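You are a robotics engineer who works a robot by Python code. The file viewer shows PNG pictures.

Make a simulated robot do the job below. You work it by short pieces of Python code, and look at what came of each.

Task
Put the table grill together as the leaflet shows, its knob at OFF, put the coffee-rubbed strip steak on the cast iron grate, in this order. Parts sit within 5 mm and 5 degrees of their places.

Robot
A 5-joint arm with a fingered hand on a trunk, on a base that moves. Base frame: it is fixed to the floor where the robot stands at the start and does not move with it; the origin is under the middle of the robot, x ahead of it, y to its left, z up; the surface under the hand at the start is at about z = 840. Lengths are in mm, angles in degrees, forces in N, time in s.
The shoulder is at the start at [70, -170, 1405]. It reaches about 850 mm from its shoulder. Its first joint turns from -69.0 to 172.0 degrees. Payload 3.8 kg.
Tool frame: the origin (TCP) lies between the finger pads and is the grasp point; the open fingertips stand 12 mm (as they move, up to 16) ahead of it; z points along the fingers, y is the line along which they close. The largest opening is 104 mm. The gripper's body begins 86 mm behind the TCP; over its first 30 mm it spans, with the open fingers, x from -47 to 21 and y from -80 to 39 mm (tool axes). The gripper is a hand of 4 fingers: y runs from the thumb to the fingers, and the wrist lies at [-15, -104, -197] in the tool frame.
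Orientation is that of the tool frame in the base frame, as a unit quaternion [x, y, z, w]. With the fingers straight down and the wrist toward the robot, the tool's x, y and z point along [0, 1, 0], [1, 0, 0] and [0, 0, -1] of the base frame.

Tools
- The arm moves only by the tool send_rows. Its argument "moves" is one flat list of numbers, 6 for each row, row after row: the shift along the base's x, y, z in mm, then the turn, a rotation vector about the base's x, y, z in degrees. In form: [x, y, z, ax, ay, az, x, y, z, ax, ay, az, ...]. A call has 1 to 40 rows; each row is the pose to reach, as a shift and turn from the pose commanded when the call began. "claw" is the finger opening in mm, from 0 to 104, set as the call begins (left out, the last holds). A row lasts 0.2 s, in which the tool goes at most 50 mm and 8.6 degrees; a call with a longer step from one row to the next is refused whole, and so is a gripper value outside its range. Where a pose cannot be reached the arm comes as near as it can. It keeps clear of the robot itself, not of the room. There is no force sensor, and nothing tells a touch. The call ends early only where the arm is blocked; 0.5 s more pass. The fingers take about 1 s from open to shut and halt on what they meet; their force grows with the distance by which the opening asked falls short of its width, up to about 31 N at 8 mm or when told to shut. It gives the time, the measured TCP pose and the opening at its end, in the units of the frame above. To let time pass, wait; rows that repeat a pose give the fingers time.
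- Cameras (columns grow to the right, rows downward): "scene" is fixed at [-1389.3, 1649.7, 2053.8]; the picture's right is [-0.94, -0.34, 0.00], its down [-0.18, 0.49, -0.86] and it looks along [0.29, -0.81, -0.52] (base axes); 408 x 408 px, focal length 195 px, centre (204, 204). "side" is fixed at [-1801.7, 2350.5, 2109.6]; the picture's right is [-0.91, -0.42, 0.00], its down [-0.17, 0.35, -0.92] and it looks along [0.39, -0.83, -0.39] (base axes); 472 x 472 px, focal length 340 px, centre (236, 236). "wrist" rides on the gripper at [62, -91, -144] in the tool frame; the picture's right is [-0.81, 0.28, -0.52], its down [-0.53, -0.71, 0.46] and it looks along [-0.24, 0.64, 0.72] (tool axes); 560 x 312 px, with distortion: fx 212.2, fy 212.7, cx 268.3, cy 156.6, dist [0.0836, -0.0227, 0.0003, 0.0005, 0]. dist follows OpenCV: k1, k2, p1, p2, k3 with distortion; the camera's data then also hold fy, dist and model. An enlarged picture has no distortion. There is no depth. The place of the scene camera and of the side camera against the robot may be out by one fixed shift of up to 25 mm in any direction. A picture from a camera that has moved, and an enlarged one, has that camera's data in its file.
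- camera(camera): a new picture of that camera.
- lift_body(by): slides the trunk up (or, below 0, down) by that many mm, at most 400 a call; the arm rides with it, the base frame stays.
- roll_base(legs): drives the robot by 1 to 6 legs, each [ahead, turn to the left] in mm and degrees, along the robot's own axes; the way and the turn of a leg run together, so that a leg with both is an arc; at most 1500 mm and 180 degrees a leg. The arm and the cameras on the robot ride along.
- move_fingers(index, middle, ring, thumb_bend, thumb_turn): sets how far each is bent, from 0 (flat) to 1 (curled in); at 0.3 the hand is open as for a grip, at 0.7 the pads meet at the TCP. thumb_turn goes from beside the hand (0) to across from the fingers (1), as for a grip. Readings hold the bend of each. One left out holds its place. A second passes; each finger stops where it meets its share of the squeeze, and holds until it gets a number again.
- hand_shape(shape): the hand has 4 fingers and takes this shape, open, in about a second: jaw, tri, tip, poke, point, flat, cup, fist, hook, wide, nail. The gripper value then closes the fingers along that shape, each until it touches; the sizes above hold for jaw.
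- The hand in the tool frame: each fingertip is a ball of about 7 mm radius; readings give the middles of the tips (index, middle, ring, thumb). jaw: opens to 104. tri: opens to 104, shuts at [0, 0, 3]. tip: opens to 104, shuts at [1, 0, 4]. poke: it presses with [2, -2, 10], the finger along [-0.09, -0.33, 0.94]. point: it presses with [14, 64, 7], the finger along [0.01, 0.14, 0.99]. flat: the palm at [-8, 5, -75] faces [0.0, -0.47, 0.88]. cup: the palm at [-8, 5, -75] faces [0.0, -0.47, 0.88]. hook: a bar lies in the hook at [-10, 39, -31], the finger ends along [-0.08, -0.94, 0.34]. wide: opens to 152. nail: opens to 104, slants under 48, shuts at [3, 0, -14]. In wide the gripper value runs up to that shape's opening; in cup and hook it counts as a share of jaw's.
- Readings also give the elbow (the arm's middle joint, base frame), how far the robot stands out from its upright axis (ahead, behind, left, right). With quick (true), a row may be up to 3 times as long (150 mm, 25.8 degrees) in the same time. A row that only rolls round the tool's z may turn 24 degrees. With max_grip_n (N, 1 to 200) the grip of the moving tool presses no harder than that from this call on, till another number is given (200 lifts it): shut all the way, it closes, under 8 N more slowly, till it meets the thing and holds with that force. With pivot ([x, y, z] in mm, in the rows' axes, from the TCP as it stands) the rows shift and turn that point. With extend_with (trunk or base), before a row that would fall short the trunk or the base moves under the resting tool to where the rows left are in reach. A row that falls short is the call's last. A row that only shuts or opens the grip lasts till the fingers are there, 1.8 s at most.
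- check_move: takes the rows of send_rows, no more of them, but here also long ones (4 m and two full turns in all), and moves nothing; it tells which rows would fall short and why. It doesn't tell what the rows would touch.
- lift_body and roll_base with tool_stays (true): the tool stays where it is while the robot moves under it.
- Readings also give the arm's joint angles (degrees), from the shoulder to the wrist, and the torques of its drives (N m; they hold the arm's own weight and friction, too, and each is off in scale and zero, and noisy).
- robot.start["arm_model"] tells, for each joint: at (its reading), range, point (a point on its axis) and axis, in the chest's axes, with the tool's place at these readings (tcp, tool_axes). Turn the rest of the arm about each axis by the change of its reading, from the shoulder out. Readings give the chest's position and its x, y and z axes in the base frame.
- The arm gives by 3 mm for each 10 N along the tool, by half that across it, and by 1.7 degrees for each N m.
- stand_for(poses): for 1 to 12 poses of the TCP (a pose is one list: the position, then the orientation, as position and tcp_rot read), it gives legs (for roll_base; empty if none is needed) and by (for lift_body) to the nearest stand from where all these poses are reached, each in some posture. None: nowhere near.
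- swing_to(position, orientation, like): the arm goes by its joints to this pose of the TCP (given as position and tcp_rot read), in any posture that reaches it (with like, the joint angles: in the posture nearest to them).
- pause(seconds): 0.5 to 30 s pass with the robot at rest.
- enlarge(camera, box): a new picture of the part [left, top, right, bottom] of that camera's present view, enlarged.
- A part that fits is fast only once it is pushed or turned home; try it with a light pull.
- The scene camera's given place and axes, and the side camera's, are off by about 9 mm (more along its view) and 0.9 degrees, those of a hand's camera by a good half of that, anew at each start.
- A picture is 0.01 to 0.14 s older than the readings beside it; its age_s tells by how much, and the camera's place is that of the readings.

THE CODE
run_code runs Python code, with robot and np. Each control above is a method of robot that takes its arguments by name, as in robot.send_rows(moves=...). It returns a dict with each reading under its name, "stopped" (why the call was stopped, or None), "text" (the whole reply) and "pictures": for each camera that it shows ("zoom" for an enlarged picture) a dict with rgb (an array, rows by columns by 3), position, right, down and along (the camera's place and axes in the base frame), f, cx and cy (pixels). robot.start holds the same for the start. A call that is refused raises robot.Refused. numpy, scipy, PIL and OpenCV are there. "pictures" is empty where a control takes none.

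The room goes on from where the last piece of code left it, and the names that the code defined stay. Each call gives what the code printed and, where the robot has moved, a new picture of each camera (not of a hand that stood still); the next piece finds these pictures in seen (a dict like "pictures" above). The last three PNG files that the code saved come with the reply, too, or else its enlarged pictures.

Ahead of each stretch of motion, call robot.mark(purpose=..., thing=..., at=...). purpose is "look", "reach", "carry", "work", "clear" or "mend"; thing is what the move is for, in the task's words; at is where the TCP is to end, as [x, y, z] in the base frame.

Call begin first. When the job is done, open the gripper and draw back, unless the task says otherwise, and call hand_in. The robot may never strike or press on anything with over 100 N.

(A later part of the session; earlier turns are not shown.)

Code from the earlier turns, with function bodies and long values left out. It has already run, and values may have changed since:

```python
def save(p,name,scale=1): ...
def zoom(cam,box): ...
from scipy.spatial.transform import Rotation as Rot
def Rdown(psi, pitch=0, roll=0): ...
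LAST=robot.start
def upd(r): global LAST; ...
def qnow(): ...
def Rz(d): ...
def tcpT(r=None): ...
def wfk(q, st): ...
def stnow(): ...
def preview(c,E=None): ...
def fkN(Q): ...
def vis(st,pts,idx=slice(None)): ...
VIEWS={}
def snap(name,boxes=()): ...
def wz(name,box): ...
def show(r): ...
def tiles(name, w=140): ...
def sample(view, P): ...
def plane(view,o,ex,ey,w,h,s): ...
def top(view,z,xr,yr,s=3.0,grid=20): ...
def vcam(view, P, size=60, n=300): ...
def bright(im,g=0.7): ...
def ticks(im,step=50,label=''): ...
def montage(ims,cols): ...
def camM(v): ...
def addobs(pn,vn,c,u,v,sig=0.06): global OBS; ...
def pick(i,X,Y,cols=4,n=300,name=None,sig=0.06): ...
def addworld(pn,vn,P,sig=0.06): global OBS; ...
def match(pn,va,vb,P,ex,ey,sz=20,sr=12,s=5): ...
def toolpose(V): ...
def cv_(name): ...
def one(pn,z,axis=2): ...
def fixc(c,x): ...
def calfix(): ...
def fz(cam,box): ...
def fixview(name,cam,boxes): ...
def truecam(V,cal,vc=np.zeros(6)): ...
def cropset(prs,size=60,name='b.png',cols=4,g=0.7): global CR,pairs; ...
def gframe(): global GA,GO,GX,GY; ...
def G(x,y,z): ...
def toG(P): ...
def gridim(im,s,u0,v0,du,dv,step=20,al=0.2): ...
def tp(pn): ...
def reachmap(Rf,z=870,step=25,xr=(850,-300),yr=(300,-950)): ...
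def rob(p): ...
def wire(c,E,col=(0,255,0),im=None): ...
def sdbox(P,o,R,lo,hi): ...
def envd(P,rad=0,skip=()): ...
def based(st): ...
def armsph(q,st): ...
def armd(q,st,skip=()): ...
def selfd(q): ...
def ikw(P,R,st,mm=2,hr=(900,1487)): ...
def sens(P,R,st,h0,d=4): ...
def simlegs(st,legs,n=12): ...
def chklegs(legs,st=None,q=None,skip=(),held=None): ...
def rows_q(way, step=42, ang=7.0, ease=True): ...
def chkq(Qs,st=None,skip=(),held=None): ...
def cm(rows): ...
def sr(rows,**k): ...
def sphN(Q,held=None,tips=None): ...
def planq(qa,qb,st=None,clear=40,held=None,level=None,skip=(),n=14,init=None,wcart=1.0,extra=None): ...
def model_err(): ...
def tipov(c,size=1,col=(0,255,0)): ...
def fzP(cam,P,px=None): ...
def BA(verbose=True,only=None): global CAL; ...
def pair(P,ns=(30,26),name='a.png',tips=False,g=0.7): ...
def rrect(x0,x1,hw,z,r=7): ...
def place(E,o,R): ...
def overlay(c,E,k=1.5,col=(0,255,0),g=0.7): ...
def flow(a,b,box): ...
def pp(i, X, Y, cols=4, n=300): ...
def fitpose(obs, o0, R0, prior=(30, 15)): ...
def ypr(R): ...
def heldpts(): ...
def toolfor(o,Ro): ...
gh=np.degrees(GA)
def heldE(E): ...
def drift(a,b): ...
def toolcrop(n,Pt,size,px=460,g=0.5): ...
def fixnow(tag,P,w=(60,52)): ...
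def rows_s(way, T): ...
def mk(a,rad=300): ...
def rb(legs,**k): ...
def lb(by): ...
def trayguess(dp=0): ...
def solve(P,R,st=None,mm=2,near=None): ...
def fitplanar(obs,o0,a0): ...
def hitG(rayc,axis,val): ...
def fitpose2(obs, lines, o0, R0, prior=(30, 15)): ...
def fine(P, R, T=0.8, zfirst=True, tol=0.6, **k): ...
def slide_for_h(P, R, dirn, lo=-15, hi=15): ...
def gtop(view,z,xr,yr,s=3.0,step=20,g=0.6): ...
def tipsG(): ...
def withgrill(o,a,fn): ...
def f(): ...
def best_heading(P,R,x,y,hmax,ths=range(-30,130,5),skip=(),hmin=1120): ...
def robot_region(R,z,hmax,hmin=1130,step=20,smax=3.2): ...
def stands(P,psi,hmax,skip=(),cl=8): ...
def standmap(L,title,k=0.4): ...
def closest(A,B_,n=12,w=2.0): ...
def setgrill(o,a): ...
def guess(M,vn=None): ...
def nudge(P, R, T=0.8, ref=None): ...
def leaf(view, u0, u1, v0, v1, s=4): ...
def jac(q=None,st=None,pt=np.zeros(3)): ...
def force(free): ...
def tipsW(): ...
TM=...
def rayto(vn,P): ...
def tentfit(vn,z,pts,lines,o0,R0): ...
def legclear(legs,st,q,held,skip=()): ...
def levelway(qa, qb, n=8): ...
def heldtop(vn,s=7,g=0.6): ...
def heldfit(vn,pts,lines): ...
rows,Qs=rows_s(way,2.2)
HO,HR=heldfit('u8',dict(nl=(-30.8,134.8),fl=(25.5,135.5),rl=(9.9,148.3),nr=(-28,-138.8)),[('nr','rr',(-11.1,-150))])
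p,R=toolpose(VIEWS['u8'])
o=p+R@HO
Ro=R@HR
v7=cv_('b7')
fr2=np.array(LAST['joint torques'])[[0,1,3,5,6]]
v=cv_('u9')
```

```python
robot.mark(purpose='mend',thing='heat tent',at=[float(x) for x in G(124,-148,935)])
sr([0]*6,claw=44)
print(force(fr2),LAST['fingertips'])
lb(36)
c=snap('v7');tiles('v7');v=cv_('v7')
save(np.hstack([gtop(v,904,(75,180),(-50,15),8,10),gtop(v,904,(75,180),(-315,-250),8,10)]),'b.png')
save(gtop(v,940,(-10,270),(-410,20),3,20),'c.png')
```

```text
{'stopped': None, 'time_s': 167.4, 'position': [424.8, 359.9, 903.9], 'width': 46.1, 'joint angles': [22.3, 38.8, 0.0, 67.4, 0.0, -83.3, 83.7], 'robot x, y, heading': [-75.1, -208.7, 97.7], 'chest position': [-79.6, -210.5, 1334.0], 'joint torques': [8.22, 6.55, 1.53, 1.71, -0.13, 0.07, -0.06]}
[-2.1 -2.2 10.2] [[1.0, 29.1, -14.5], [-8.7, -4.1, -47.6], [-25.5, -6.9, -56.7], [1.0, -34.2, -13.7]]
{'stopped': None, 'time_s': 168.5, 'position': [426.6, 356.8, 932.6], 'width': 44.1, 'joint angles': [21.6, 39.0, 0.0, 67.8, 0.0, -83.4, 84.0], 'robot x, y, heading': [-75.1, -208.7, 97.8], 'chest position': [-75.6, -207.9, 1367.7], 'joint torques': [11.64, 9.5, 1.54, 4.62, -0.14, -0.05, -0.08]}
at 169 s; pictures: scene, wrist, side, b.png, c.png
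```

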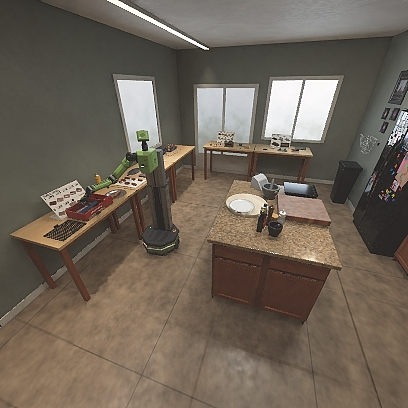

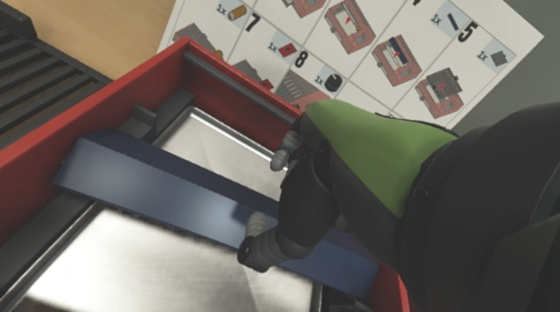

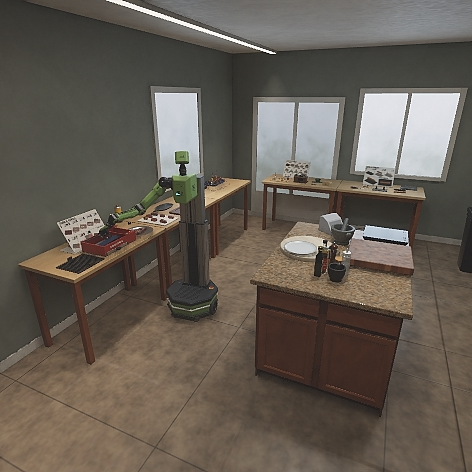

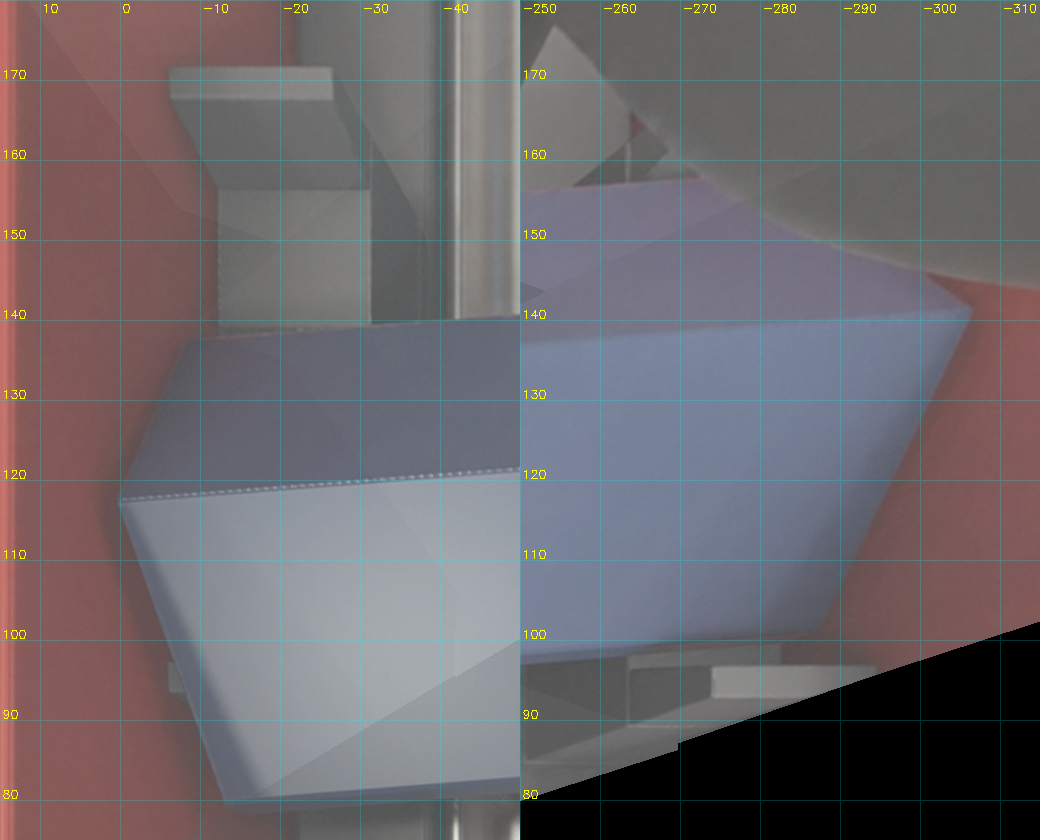

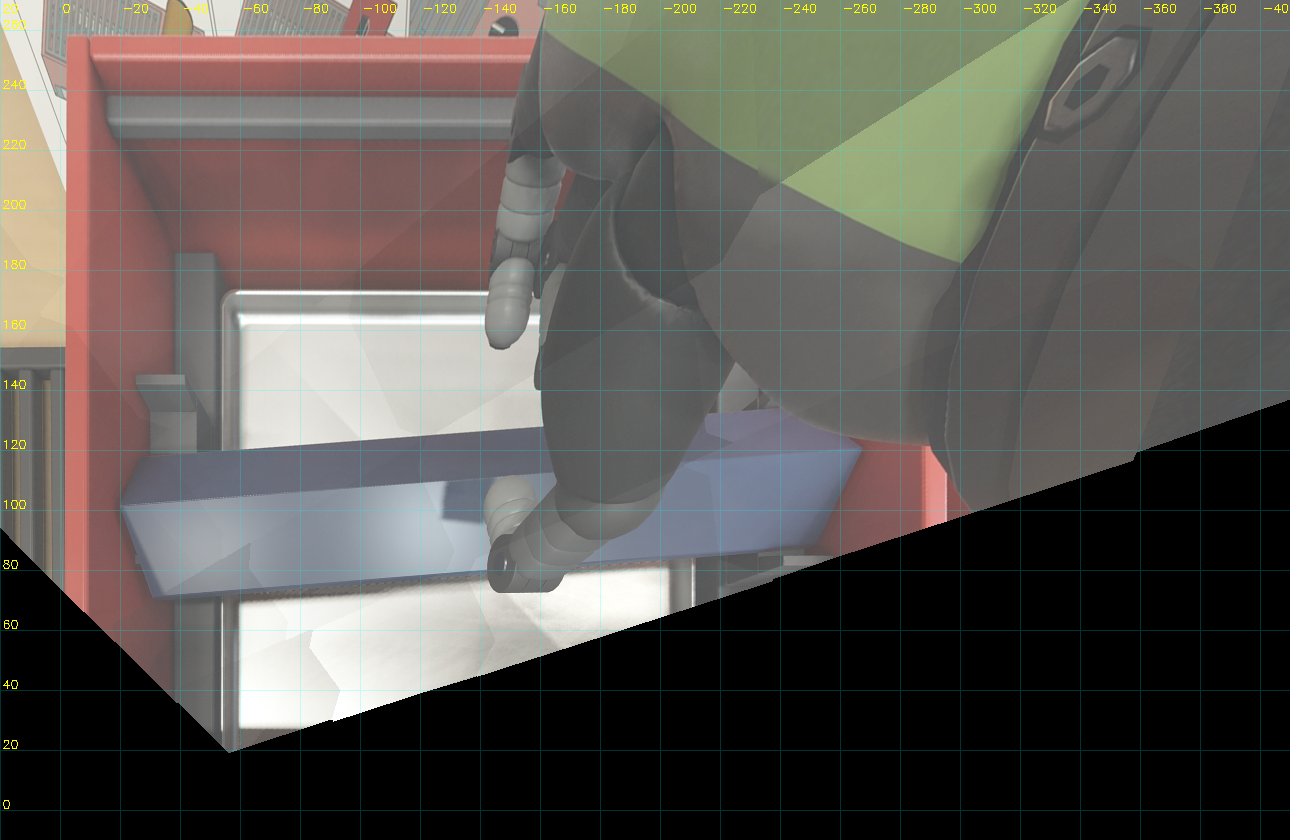

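```python
def gfit(vn,z,pts,lines,o0,R0):
    return tentfit(vn,z,{k:G(*xy,z)[:2] for k,xy in pts.items()},[(a,b,G(*xy,z)[:2]) for a,b,xy in lines],o0,R0)
o,Ro=gfit('v7',904,dict(nl=(80.2,-13.1),fl=(137.4,-8.7),rl=(117.5,0.2),nr=(101.2,-287.6),rr=(141.2,-306.6)),[('fl','fr',(156.2,-252)),('nl','nr',(82.8,-50)),('fl','fr',(140.6,-50))],G(119.5,-148,904),Rz(gh+4.4))
print(toG(o));print({k:toG(o+Ro@np.array(m)).round(1) for k,m in TM.items()})
st=stnow()
for roll in (0,2,4,5.5):
  for dy in (3,1.5):
    Rg=Rz(gh+dy)@Rot.from_euler('x',roll,degrees=True).as_matrix()@Rdown(0,0,0)
    Pg=o+[0,0,-4.5]-Rg@[0,0,3.6];q,h=solve(Pg,Rg,st)
    P2=G(129.3,-148.3,904-4.5)-Rg@[0,0,3.6];q2,h2=solve(P2,Rz(-4.4)@Rg,st)
    print(roll,dy,q.round(1) if q is not None else None,h,q2.round(1) if q2 is not None else None,h2)
```

```text
res [0.5 0.2 0.1 0.3 0.1] [0.2 0.3 0. ] sd [0.15 0.55 0.34 0.35 0.43 0.16]
v7 o [417.1 355.3 904.7] ypr [ 6.57  0.18 -0.14] in tool [-3.3 -9.8 27.7]
{'nl': np.float64(904.4), 'fl': np.float64(904.2), 'rl': np.float64(923.9), 'nr': np.float64(905.1), 'fr': np.float64(904.9), 'rr': np.float64(924.6), 'nlb': np.float64(899.4), 'nrb': np.float64(900.1)}
[ 119.01 -147.68  904.66]
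{'nl': array([ 79.9, -13.3, 904.4]), 'fl': array([137.3,  -8.9, 904.2]), 'rl': array([108.7, -11. , 923.9]), 'nr': array([ 100.7, -286.5,  905.1]), 'fr': array([ 158.1, -282.1,  904.9]), 'rr': array([ 129.5, -284.2,  924.6]), 'nlb': array([ 79.9, -13.3, 899.4]), 'nrb': array([ 100.7, -286.5,  900.1])}
0 3 [ 25.1  40.2  73.  -94.4  76.2] 1288.7921857364577 [ 28.6  41.9  73.1 -99.6  77. ] 1255.0375273784791
0 1.5 [ 26.3  40.7  74.2 -97.3  76.5] 1273.1443599224926 [  30.9   42.9   75.1 -104.2   76.3] 1225.5401314207093
2 3 [ 22.8  39.3  71.3 -89.3  79.1] 1315.6481236016978 [ 25.4  40.6  70.8 -93.4  80.6] 1291.8535236618727
2 1.5 [ 23.6  39.7  72.3 -91.8  79.7] 1303.6642729020894 [ 26.6  41.1  72.  -96.3  80.9] 1276.7664848930917
4 3 [ 20.9  38.7  70.  -85.   81.6] 1335.7305421195476 [ 23.2  39.8  69.5 -88.8  83.4] 1315.77730381348
4 1.5 [ 21.6  39.   71.  -87.4  82.3] 1325.3431871701532 [ 24.1  40.2  70.5 -91.3  83.9] 1303.9144765374208
5.5 3 [ 19.7  38.3  69.3 -82.1  83.3] 1347.9234272759695 [ 21.9  39.4  68.7 -85.8  85.3] 1329.564067628347
5.5 1.5 [ 20.3  38.7  70.3 -84.5  84.1] 1338.2202487114632 [ 22.6  39.8  69.7 -88.3  85.9] 1318.894090519939
at 169 s; pictures: none, as the robot has not moved
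```

```python
Rg=Rz(gh+3.3)@Rot.from_euler('x',3,degrees=True).as_matrix()@Rdown(0,0,0)
Pg=o+[0,0,-3.3]-Rg@[0,0,3.6];print(Pg)
robot.mark(purpose='mend',thing='heat tent',at=[float(x) for x in Pg])
ref=toolpose(VIEWS['v7'])
r=upd(robot.hand_shape(shape='tri'));show(r)
q,dh=nudge(Pg,Rg,ref=ref)
rows,Qs=rows_s([qnow(),q],0.8);print(rows.round(1))
if cm(rows): sr(rows,claw=68)
p,R=tcpT();print(LAST['fingertips'],tipsW())
lb(Pg[2]-p[2])
c=snap('v8');tiles('v8');v=cv_('v8')
save(np.hstack([gtop(v,904.5,(75,180),(-50,15),8,10),gtop(v,904.5,(75,180),(-315,-250),8,10)]),'b.png')
p,R=toolpose(VIEWS['v8']);print([toG(p+R@t).round(1) for t in np.array(LAST['fingertips'])])
z=zoom('wrist',[225,140,315,270]);save(bright(z['rgb'],0.5),'a.png',2)
```

```text
[417.12 355.14 904.95]
{'stopped': None, 'time_s': 169.4, 'position': [426.1, 357.3, 934.0], 'width': 94.4, 'joint angles': [21.6, 39.0, 0.0, 67.8, 0.0, -83.4, 84.0], 'robot x, y, heading': [-75.1, -208.7, 97.8], 'chest position': [-76.5, -207.7, 1368.3], 'joint torques': [11.18, 9.02, 1.68, 4.55, -0.11, 0.01, -0.01]}
q [ 22.   38.9  70.5 -86.9  80.2] tool z will change by 11.6
[[-1.5 -0.1  1.8 -0.4 -0.   0.4]
 [-4.8 -0.5  5.9 -1.2 -0.1  1.3]
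 [-8.1 -1.  10.  -2.1 -0.2  2.2]
 [-9.6 -1.3 11.8 -2.5 -0.2  2.6]]
every row is in reach
fingertips at the last pose, as now bent (base frame): [[474.0, 369.0, 943.0], [474.0, 352.0, 941.0], [412.0, 327.0, 1000.0], [358.0, 350.0, 944.0]]
{'stopped': None, 'time_s': 170.8, 'position': [417.2, 355.2, 944.6], 'width': 61.9, 'joint angles': [21.7, 39.0, 0.0, 70.7, 0.0, -86.8, 80.6], 'robot x, y, heading': [-75.1, -208.7, 97.8], 'chest position': [-76.4, -207.7, 1368.3], 'joint torques': [11.47, 8.47, 1.45, 4.27, -0.15, 0.07, -0.01]}
[[8.9, 38.9, 4.1], [-9.4, 38.3, 3.6], [-24.5, -7.8, -57.4], [-0.1, -36.8, 2.9]] [[ 455.1  367.8  941.1]
 [ 456.2  349.5  940.6]
 [ 411.8  326.9 1000.5]
 [ 380.6  351.9  941.6]]
{'stopped': None, 'time_s': 171.9, 'position': [416.3, 356.2, 908.3], 'width': 69.8, 'joint angles': [21.7, 38.8, 0.0, 70.2, 0.0, -86.2, 80.7], 'robot x, y, heading': [-75.1, -208.7, 97.8], 'chest position': [-76.4, -208.5, 1333.5], 'joint torques': [10.89, 8.47, 1.35, 4.23, -0.15, 0.09, 0.03]}
[array([ 159.1, -135.8,  905.4]), array([ 160.1, -154.2,  904.1]), array([ 112.8, -175.8,  961.8]), array([  76.2, -149.5,  905.2])]
at 172 s; pictures: scene, wrist, side, b.png, a.png
```

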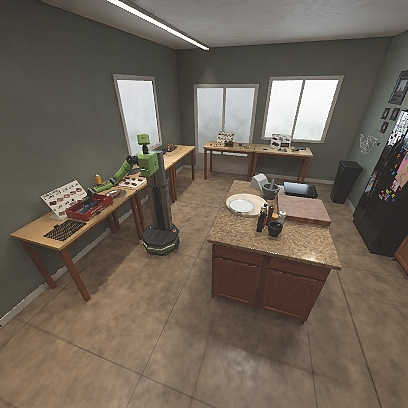

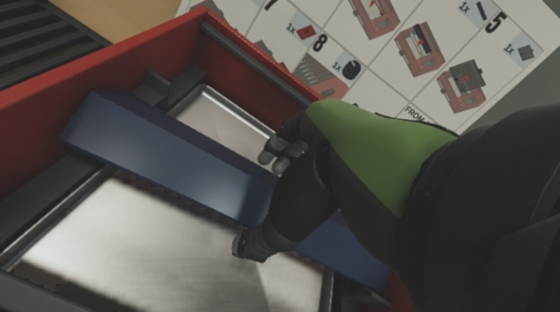

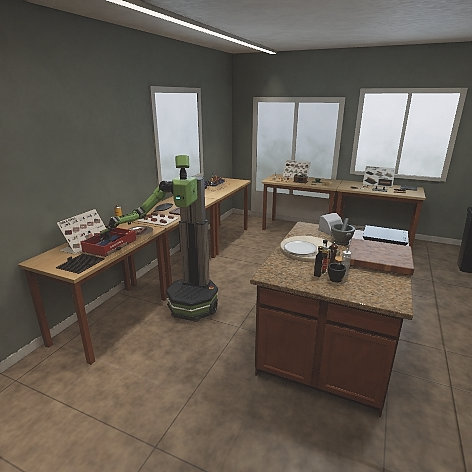

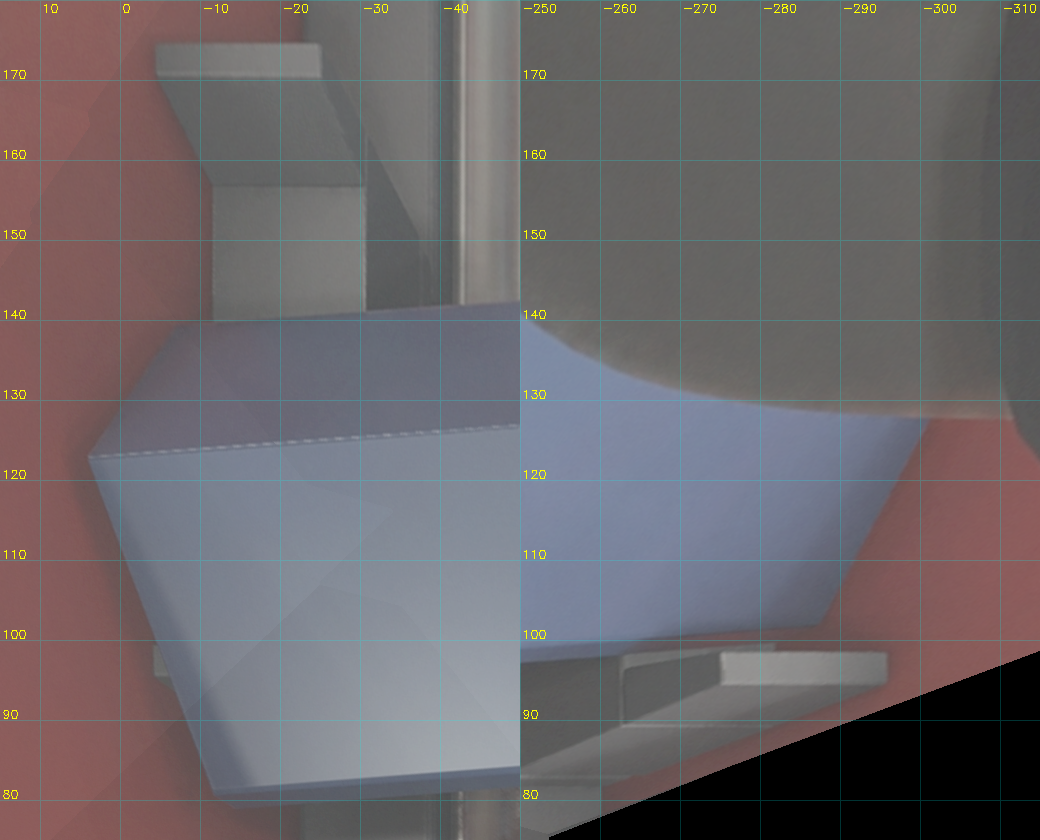

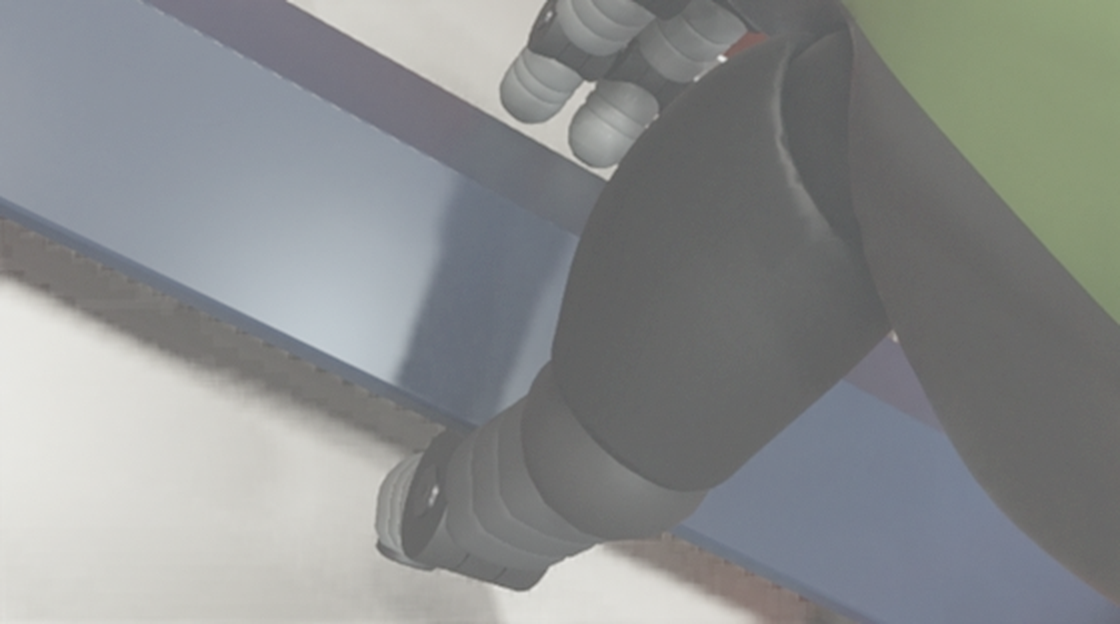

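```python
lb(-4.5)
p,R=tcpT();print([toG(p+R@t).round(1) for t in np.array(LAST['fingertips'])])
if p[2]<905.8:
    sr([0]*6,claw=46,max_grip_n=14)
    p,R=tcpT();print([toG(p+R@t).round(1) for t in np.array(LAST['fingertips'])])
c=snap('v9');tiles('v9');v=cv_('v9')
save(np.hstack([gtop(v,904.5,(75,180),(-50,15),8,10),gtop(v,904.5,(75,180),(-315,-250),8,10)]),'b.png')
z=zoom('wrist',[225,140,315,270]);save(bright(z['rgb'],0.5),'a.png',2)
```

```text
{'stopped': None, 'time_s': 172.8, 'position': [416.4, 355.0, 901.4], 'width': 69.8, 'joint angles': [21.8, 38.9, 0.0, 70.4, 0.0, -86.6, 80.6], 'robot x, y, heading': [-75.1, -208.7, 97.8], 'chest position': [-77.6, -207.9, 1326.3], 'joint torques': [11.67, 9.33, 1.52, 4.41, -0.14, 0.08, -0.04]}
[array([ 158.8, -136.3,  898.8]), array([ 159.8, -154.7,  897.6]), array([ 112.3, -176. ,  955.3]), array([  75.8, -149.8,  898.5])]
{'stopped': None, 'time_s': 174.1, 'position': [417.3, 354.7, 901.2], 'width': 42.8, 'joint angles': [21.7, 38.9, 0.0, 70.3, 0.0, -86.5, 80.7], 'robot x, y, heading': [-75.1, -208.7, 97.8], 'chest position': [-75.0, -208.4, 1325.9], 'joint torques': [12.52, 8.78, 1.54, 4.92, -0.17, 0.06, -0.02]}
[array([ 148.1, -136.9,  898. ]), array([ 143.2, -154.5,  897.9]), array([ 113.7, -177.6,  961. ]), array([  88.7, -148.8,  897.6])]
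at 174 s; pictures: scene, wrist, side, b.png, a.png
```

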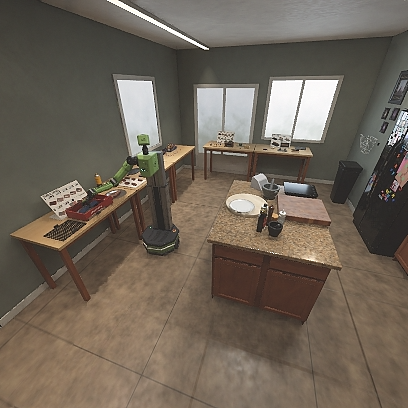

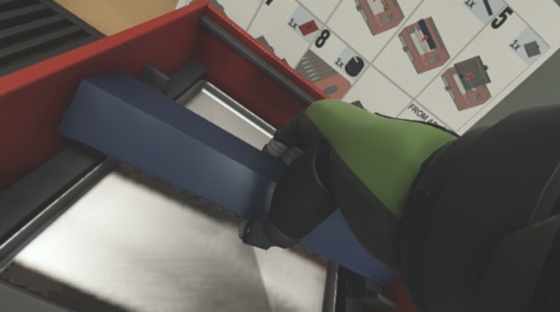

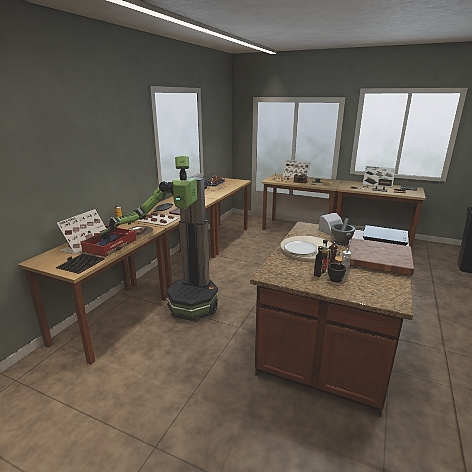

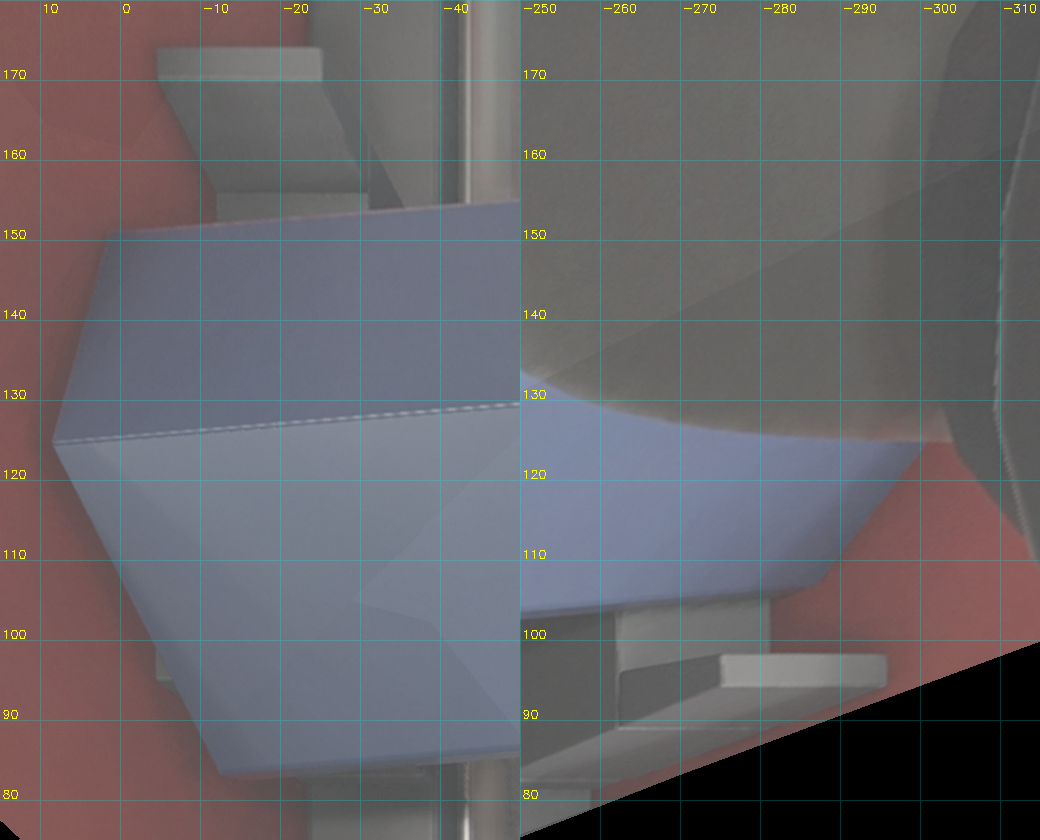

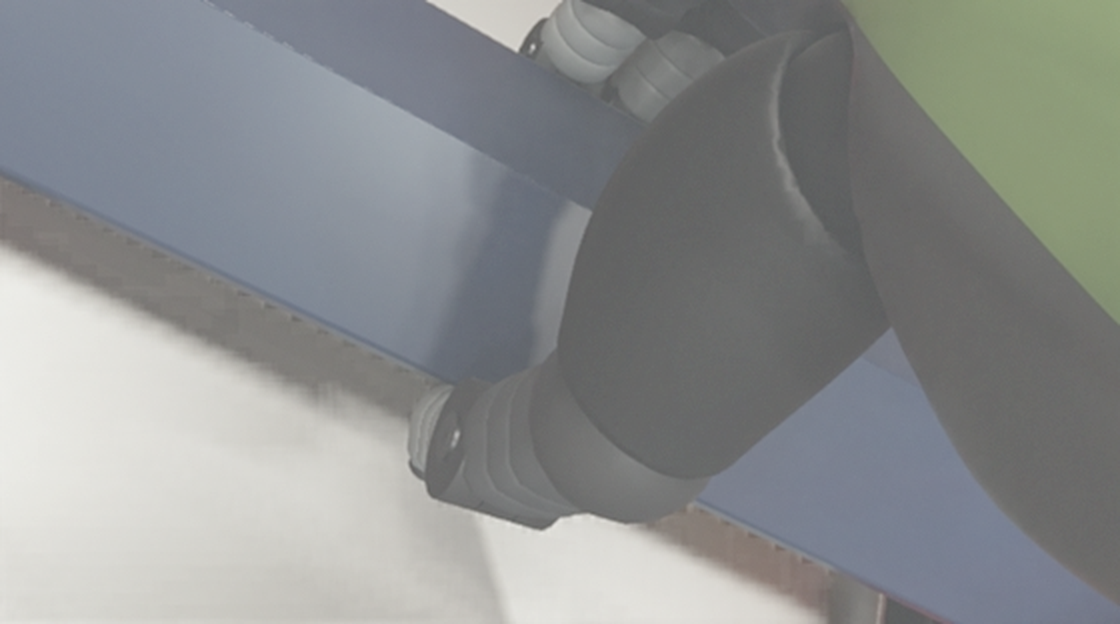

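```python
o,Ro=gfit('v9',904.5,dict(nl=(83.4,-12.6),fl=(150.7,1.8),rl=(124.6,8.4),nr=(107.3,-287.6)),[('nr','rr',(124.6,-300.6)),('nl','nr',(86.9,-50)),('fl','fr',(155,-50)),('rl','rr',(129.5,-50))],G(121,-148,910),Rz(gh+4.4)@Rot.from_euler('y',-12,degrees=True).as_matrix())
TM['flb']=[28.75,137,-5];TM['frb']=[28.75,-137,-5]
print(toG(o));print({k:toG(o+Ro@np.array(m)).round(1) for k,m in TM.items()})
p,R=toolpose(VIEWS['v9']);print([(Ro.T@(p+R@t-o)).round(1) for t in np.array(LAST['fingertips'])])
```

```text
res [0.6 1.1 0.6 0.4] [-0.2 -0.5  0.3 -0.1] sd [0.21 0.59 0.28 0.3  0.52 0.19]
v9 o [420.8 355.6 912.2] ypr [  7.24 -12.71   0.25] in tool [  1.    2.7 -10.9]
{'nl': np.float64(906.5), 'fl': np.float64(919.1), 'rl': np.float64(931.9), 'nr': np.float64(905.3), 'fr': np.float64(918.0), 'rr': np.float64(930.8), 'nlb': np.float64(901.6), 'nrb': np.float64(900.4)}
[ 122.75 -147.59  912.23]
{'nl': array([ 82.7, -13.6, 906.5]), 'fl': array([138.6,  -8.7, 919.1]), 'rl': array([106.3, -11.6, 931.9]), 'nr': array([ 106.9, -286.5,  905.3]), 'fr': array([ 162.8, -281.6,  918. ]), 'rr': array([ 130.6, -284.5,  930.8]), 'nlb': array([ 83.8, -13.5, 901.6]), 'nrb': array([ 108. , -286.4,  900.4]), 'flb': array([139.7,  -8.6, 914.3]), 'frb': array([ 163.9, -281.5,  913.1])}
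[array([ 23.4,   8.4, -19.8]), array([ 17.1,  -8.7, -18.5]), array([  0.3, -28.8,  50.1]), array([-35.5,   1.8,  -7. ])]
at 174 s; pictures: none, as the robot has not moved
```

```python
HO=R.T@(o-p);HR=R.T@Ro
lb(14)
c=snap('w1');tiles('w1');v=cv_('w1');print(LAST['fingertips'])
save(np.vstack([heldtop('v9'),heldtop('w1')]),'a.png')
```

```text
{'stopped': None, 'time_s': 175.0, 'position': [417.0, 355.4, 915.0], 'width': 44.2, 'joint angles': [21.7, 38.9, 0.0, 70.5, 0.0, -86.6, 80.7], 'robot x, y, heading': [-75.1, -208.7, 97.8], 'chest position': [-75.1, -208.2, 1339.1], 'joint torques': [12.94, 10.25, 1.61, 5.2, -0.13, 0.2, 0.01]}
[[9.7, 29.5, 3.7], [-7.6, 27.3, 3.7], [-24.4, -6.8, -58.1], [-0.3, -31.8, 3.5]]
at 175 s; pictures: scene, wrist, side, a.png
```

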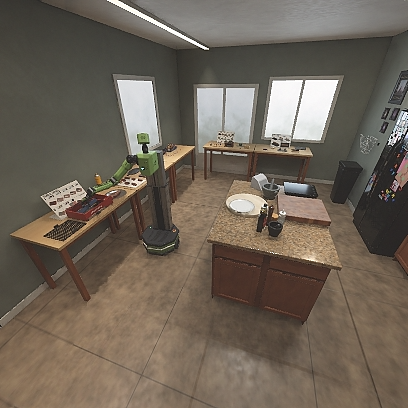

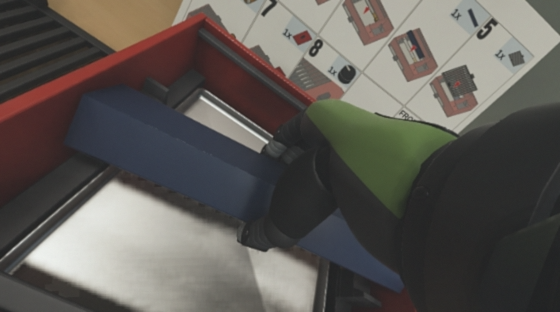

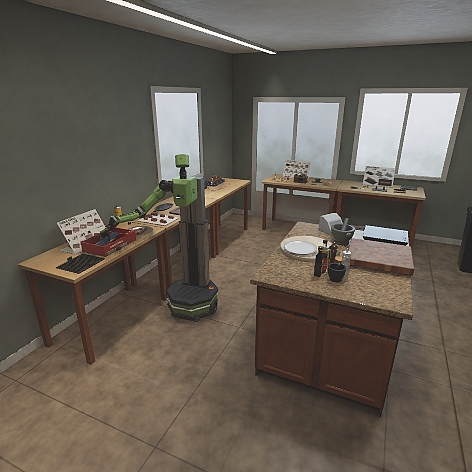

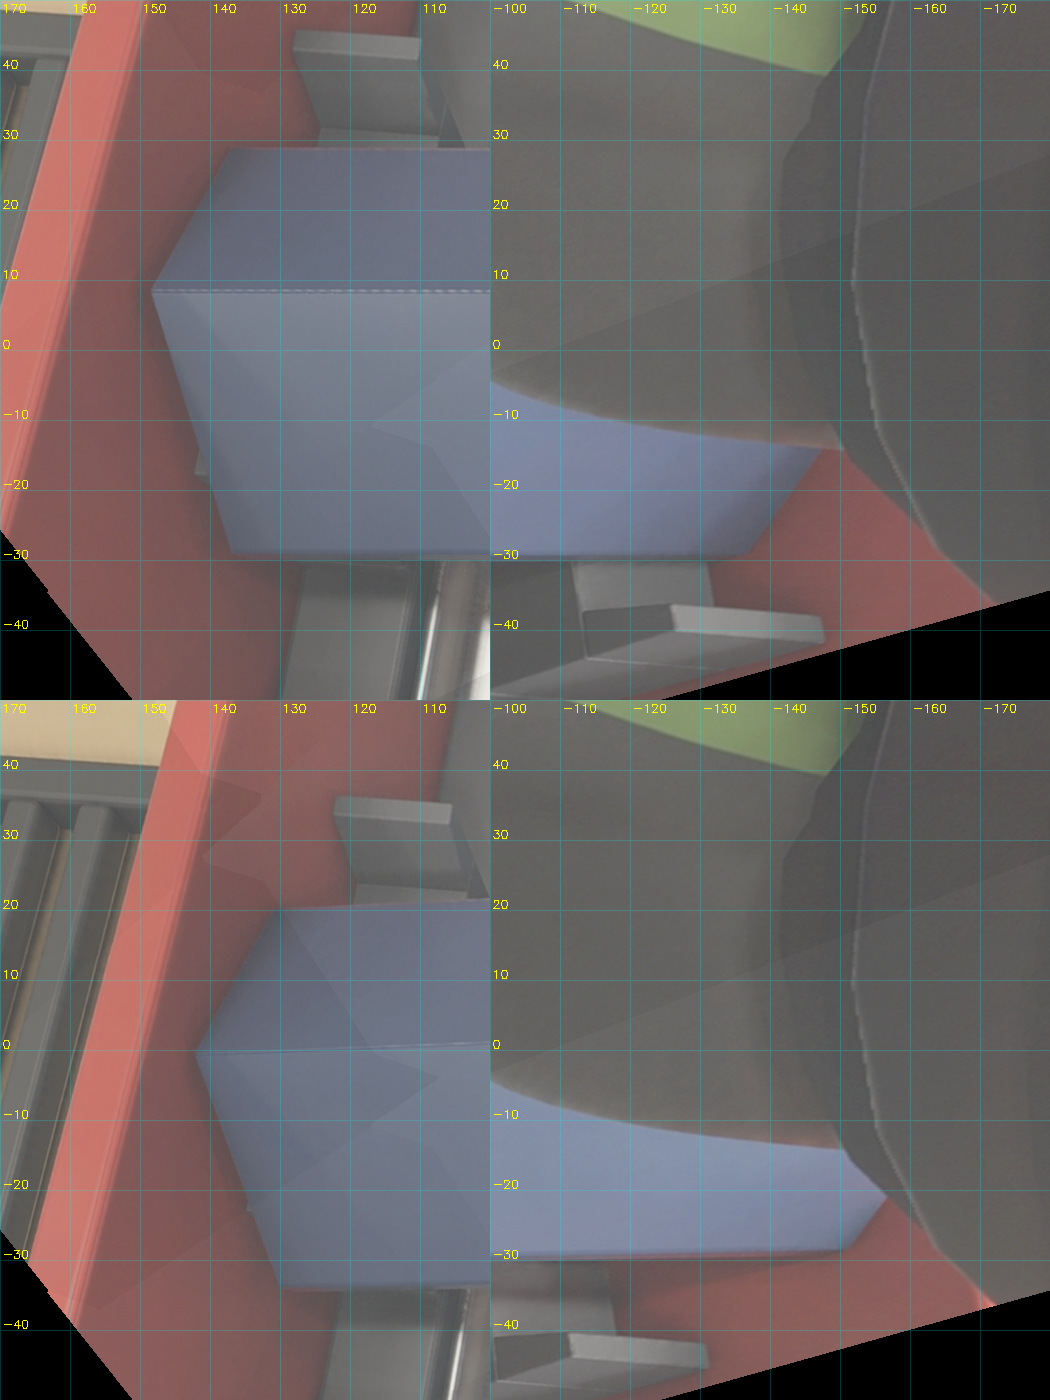

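```python
HO9,HR9=HO.copy(),HR.copy()
HO,HR=heldfit('w1',dict(nl=(-33.6,130.1),fl=(20,130.8),rl=(-0.4,142),nr=(-28.4,-150.8)),[('nr','rr',(-20.8,-156.7)),('nl','nr',(-33.3,100)),('fl','fr',(21.6,100)),('rl','rr',(1.2,100))])
p,R=toolpose(VIEWS['w1']);o=p+R@HO;Ro=R@HR
print({k:toG(o+Ro@np.array(m)).round(1) for k,m in TM.items()})
print([(Ro.T@(p+R@t-o)).round(1) for t in np.array(LAST['fingertips'])])
print(force(fr2),force([11.67,9.33,4.41,0.08,0]))
z=zoom('wrist',[225,130,315,270]);z2=zoom('wrist',[50,70,170,190]);save(np.vstack([bright(z['rgb'],0.5),bright(z2['rgb'],0.5)]),'a.png',2)
```

```text
res [0.4 0.2 0.1 0.4] [ 0.4  0.5 -0.1 -0.1] sd [0.19 0.63 0.28 0.32 0.53 0.19]
w1 o [417.8 355.6 925.8] G [ 119.72 -147.44  925.83] ypr [  7.52 -13.54  -4.73] in tool [  0.6   0.4 -10.2] [  3.07 -13.38  -8.06]
{'nl': array([ 81.9, -13.8, 908.1]), 'fl': array([137.6,  -8.7, 921.6]), 'rl': array([105.1, -10.1, 933.8]), 'nr': array([ 101.9, -286.2,  930.1]), 'fr': array([ 157.5, -281.1,  943.5]), 'rr': array([ 125. , -282.4,  955.8]), 'nlb': array([ 83.1, -14.1, 903.3]), 'nrb': array([ 103.1, -286.5,  925.2]), 'flb': array([138.8,  -9. , 916.7]), 'frb': array([ 158.7, -281.4,  938.7])}
[array([ 25.6,  10.3, -19.1]), array([ 22.5,  -6.8, -20.8]), array([  2.8, -31.2,  44.7]), array([-34.5,   1.6,  -5.7])]
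[ 0.3 -0.  -2.8] [ 0.2 -0.1 -2.8]
at 175 s; pictures: a.png
```

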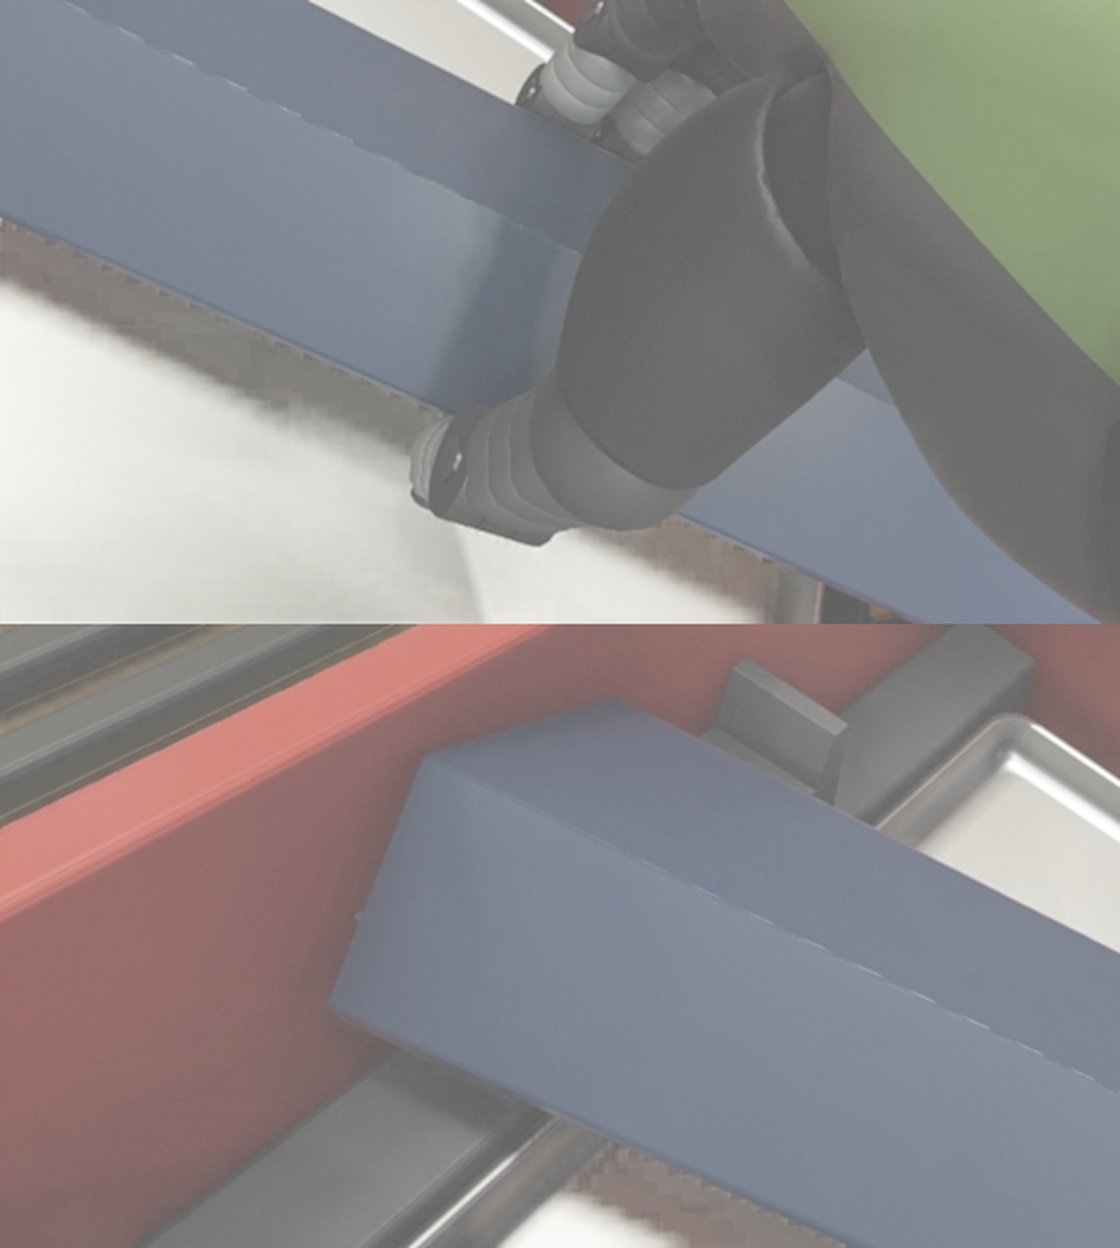

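```python
robot.mark(purpose='mend',thing='heat tent',at=[float(x) for x in G(112,-60,904)])
lb(-12)
sr([0]*6,claw=80,max_grip_n=14)
c=snap('w2');tiles('w2');v=cv_('w2');print(LAST['fingertips'])
save(np.hstack([gtop(v,904.5,(75,180),(-50,15),8,10),gtop(v,904.5,(75,180),(-315,-250),8,10)]),'b.png')
p,R=toolpose(VIEWS['w2']);print([toG(p+R@t).round(1) for t in np.array(LAST['fingertips'])])
e=chklegs([[88,0]]);print(toG(wfk(qnow(),e)[0]))
```

```text
{'stopped': None, 'time_s': 175.9, 'position': [415.7, 355.9, 904.0], 'width': 45.2, 'joint angles': [21.8, 38.9, 0.0, 70.3, 0.0, -86.3, 80.7], 'robot x, y, heading': [-75.1, -208.7, 97.8], 'chest position': [-76.5, -208.4, 1328.9], 'joint torques': [11.41, 8.66, 1.51, 4.27, -0.13, 0.22, 0.03]}
{'stopped': None, 'time_s': 177.1, 'position': [416.0, 355.9, 903.5], 'width': 80.2, 'joint angles': [21.7, 38.9, 0.0, 70.3, 0.0, -86.3, 80.7], 'robot x, y, heading': [-75.1, -208.7, 97.8], 'chest position': [-76.3, -208.1, 1328.9], 'joint torques': [11.02, 9.35, 1.6, 4.42, -0.12, 0.02, -0.01]}
[[9.8, 46.7, 4.0], [-8.8, 46.3, 3.9], [-25.5, -7.4, -56.2], [1.1, -47.4, 2.0]]
[array([ 164.8, -134.3,  899.7]), array([ 165.4, -152.9,  898.7]), array([ 112.9, -175.9,  957.8]), array([  71.3, -148.1,  901.3])]
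end [ -88.3 -120.9   97.9 1328.9] tcp [405. 443. 904.] base 77 arm (35.5, 'gleft') tips/held (28.4, 'gleft')
[110.21 -59.39 904.42]
at 177 s; pictures: scene, wrist, side, b.png
```

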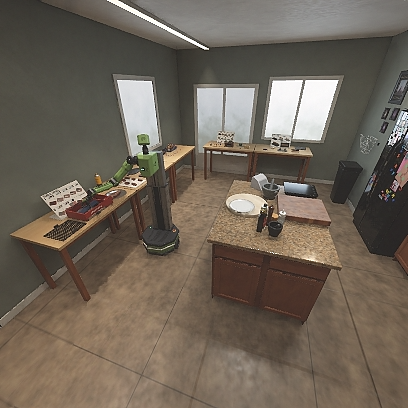

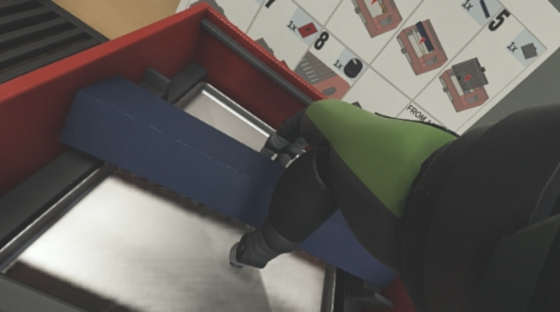

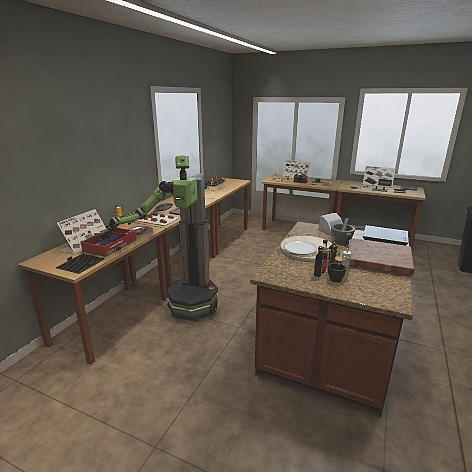

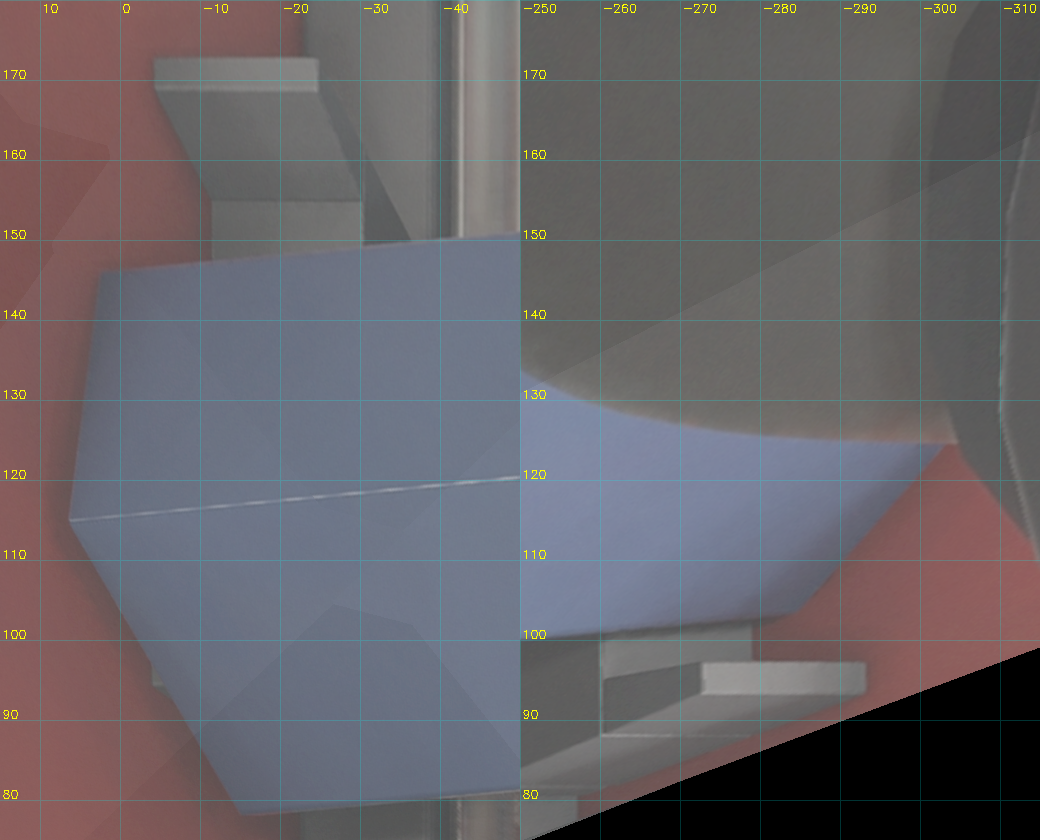

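```python
o,Ro=gfit('w2',904.5,dict(nl=(78.2,-15),fl=(146,2.6),rl=(115,6.4),nr=(103.4,-284.6)),[('nr','rr',(124.3,-303)),('nl','nr',(81,-50)),('fl','fr',(151,-50)),('rl','rr',(120.5,-50)),('nl','nr',(100.1,-250))],G(118,-148,910),Rz(gh+5)@Rot.from_euler('y',-15,degrees=True).as_matrix())
print(toG(o));print({k:toG(o+Ro@np.array(m)).round(1) for k,m in TM.items()})
p,R=toolpose(VIEWS['w2']);print([(Ro.T@(p+R@t-o)).round(1) for t in np.array(LAST['fingertips'])])
z=zoom('wrist',[225,120,315,280]);z2=zoom('wrist',[50,70,170,190]);save(np.vstack([bright(z['rgb'],0.5),bright(z2['rgb'],0.5)]),'a.png',2)
save(gtop(v,940,(-10,270),(-410,20),3,20),'c.png')
```

```text
res [0.8 0.4 0.1 0.2] [ 0.2  0.9  0.1 -0.5  0. ] sd [0.17 0.55 0.28 0.29 0.51 0.16]
w2 o [416.7 355.3 911.9] ypr [  7.6  -18.67  -0.04] in tool [-0.4 -0.2 -8.8]
{'nl': np.float64(902.6), 'fl': np.float64(921.0), 'rl': np.float64(930.4), 'nr': np.float64(902.8), 'fr': np.float64(921.2), 'rr': np.float64(930.6), 'nlb': np.float64(897.9), 'nrb': np.float64(898.1), 'flb': np.float64(916.3), 'frb': np.float64(916.5)}
[ 118.57 -147.72  911.93]
{'nl': array([ 78.6, -13.9, 902.6]), 'fl': array([132.9,  -8.8, 921. ]), 'rl': array([ 99.5, -11.9, 930.4]), 'nr': array([ 104.3, -286.7,  902.8]), 'fr': array([ 158.5, -281.6,  921.2]), 'rr': array([ 125.1, -284.7,  930.6]), 'nlb': array([ 80.2, -13.7, 897.9]), 'nrb': array([ 105.8, -286.5,  898.1]), 'flb': array([134.5,  -8.6, 916.3]), 'frb': array([ 160.1, -281.4,  916.5])}
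[array([ 40.9,   9. , -26.7]), array([ 39.5,  -9.5, -27.3]), array([  6.9, -27.6,  46.1]), array([-48.,   4.,   5.])]
at 177 s; pictures: a.png, c.png
```

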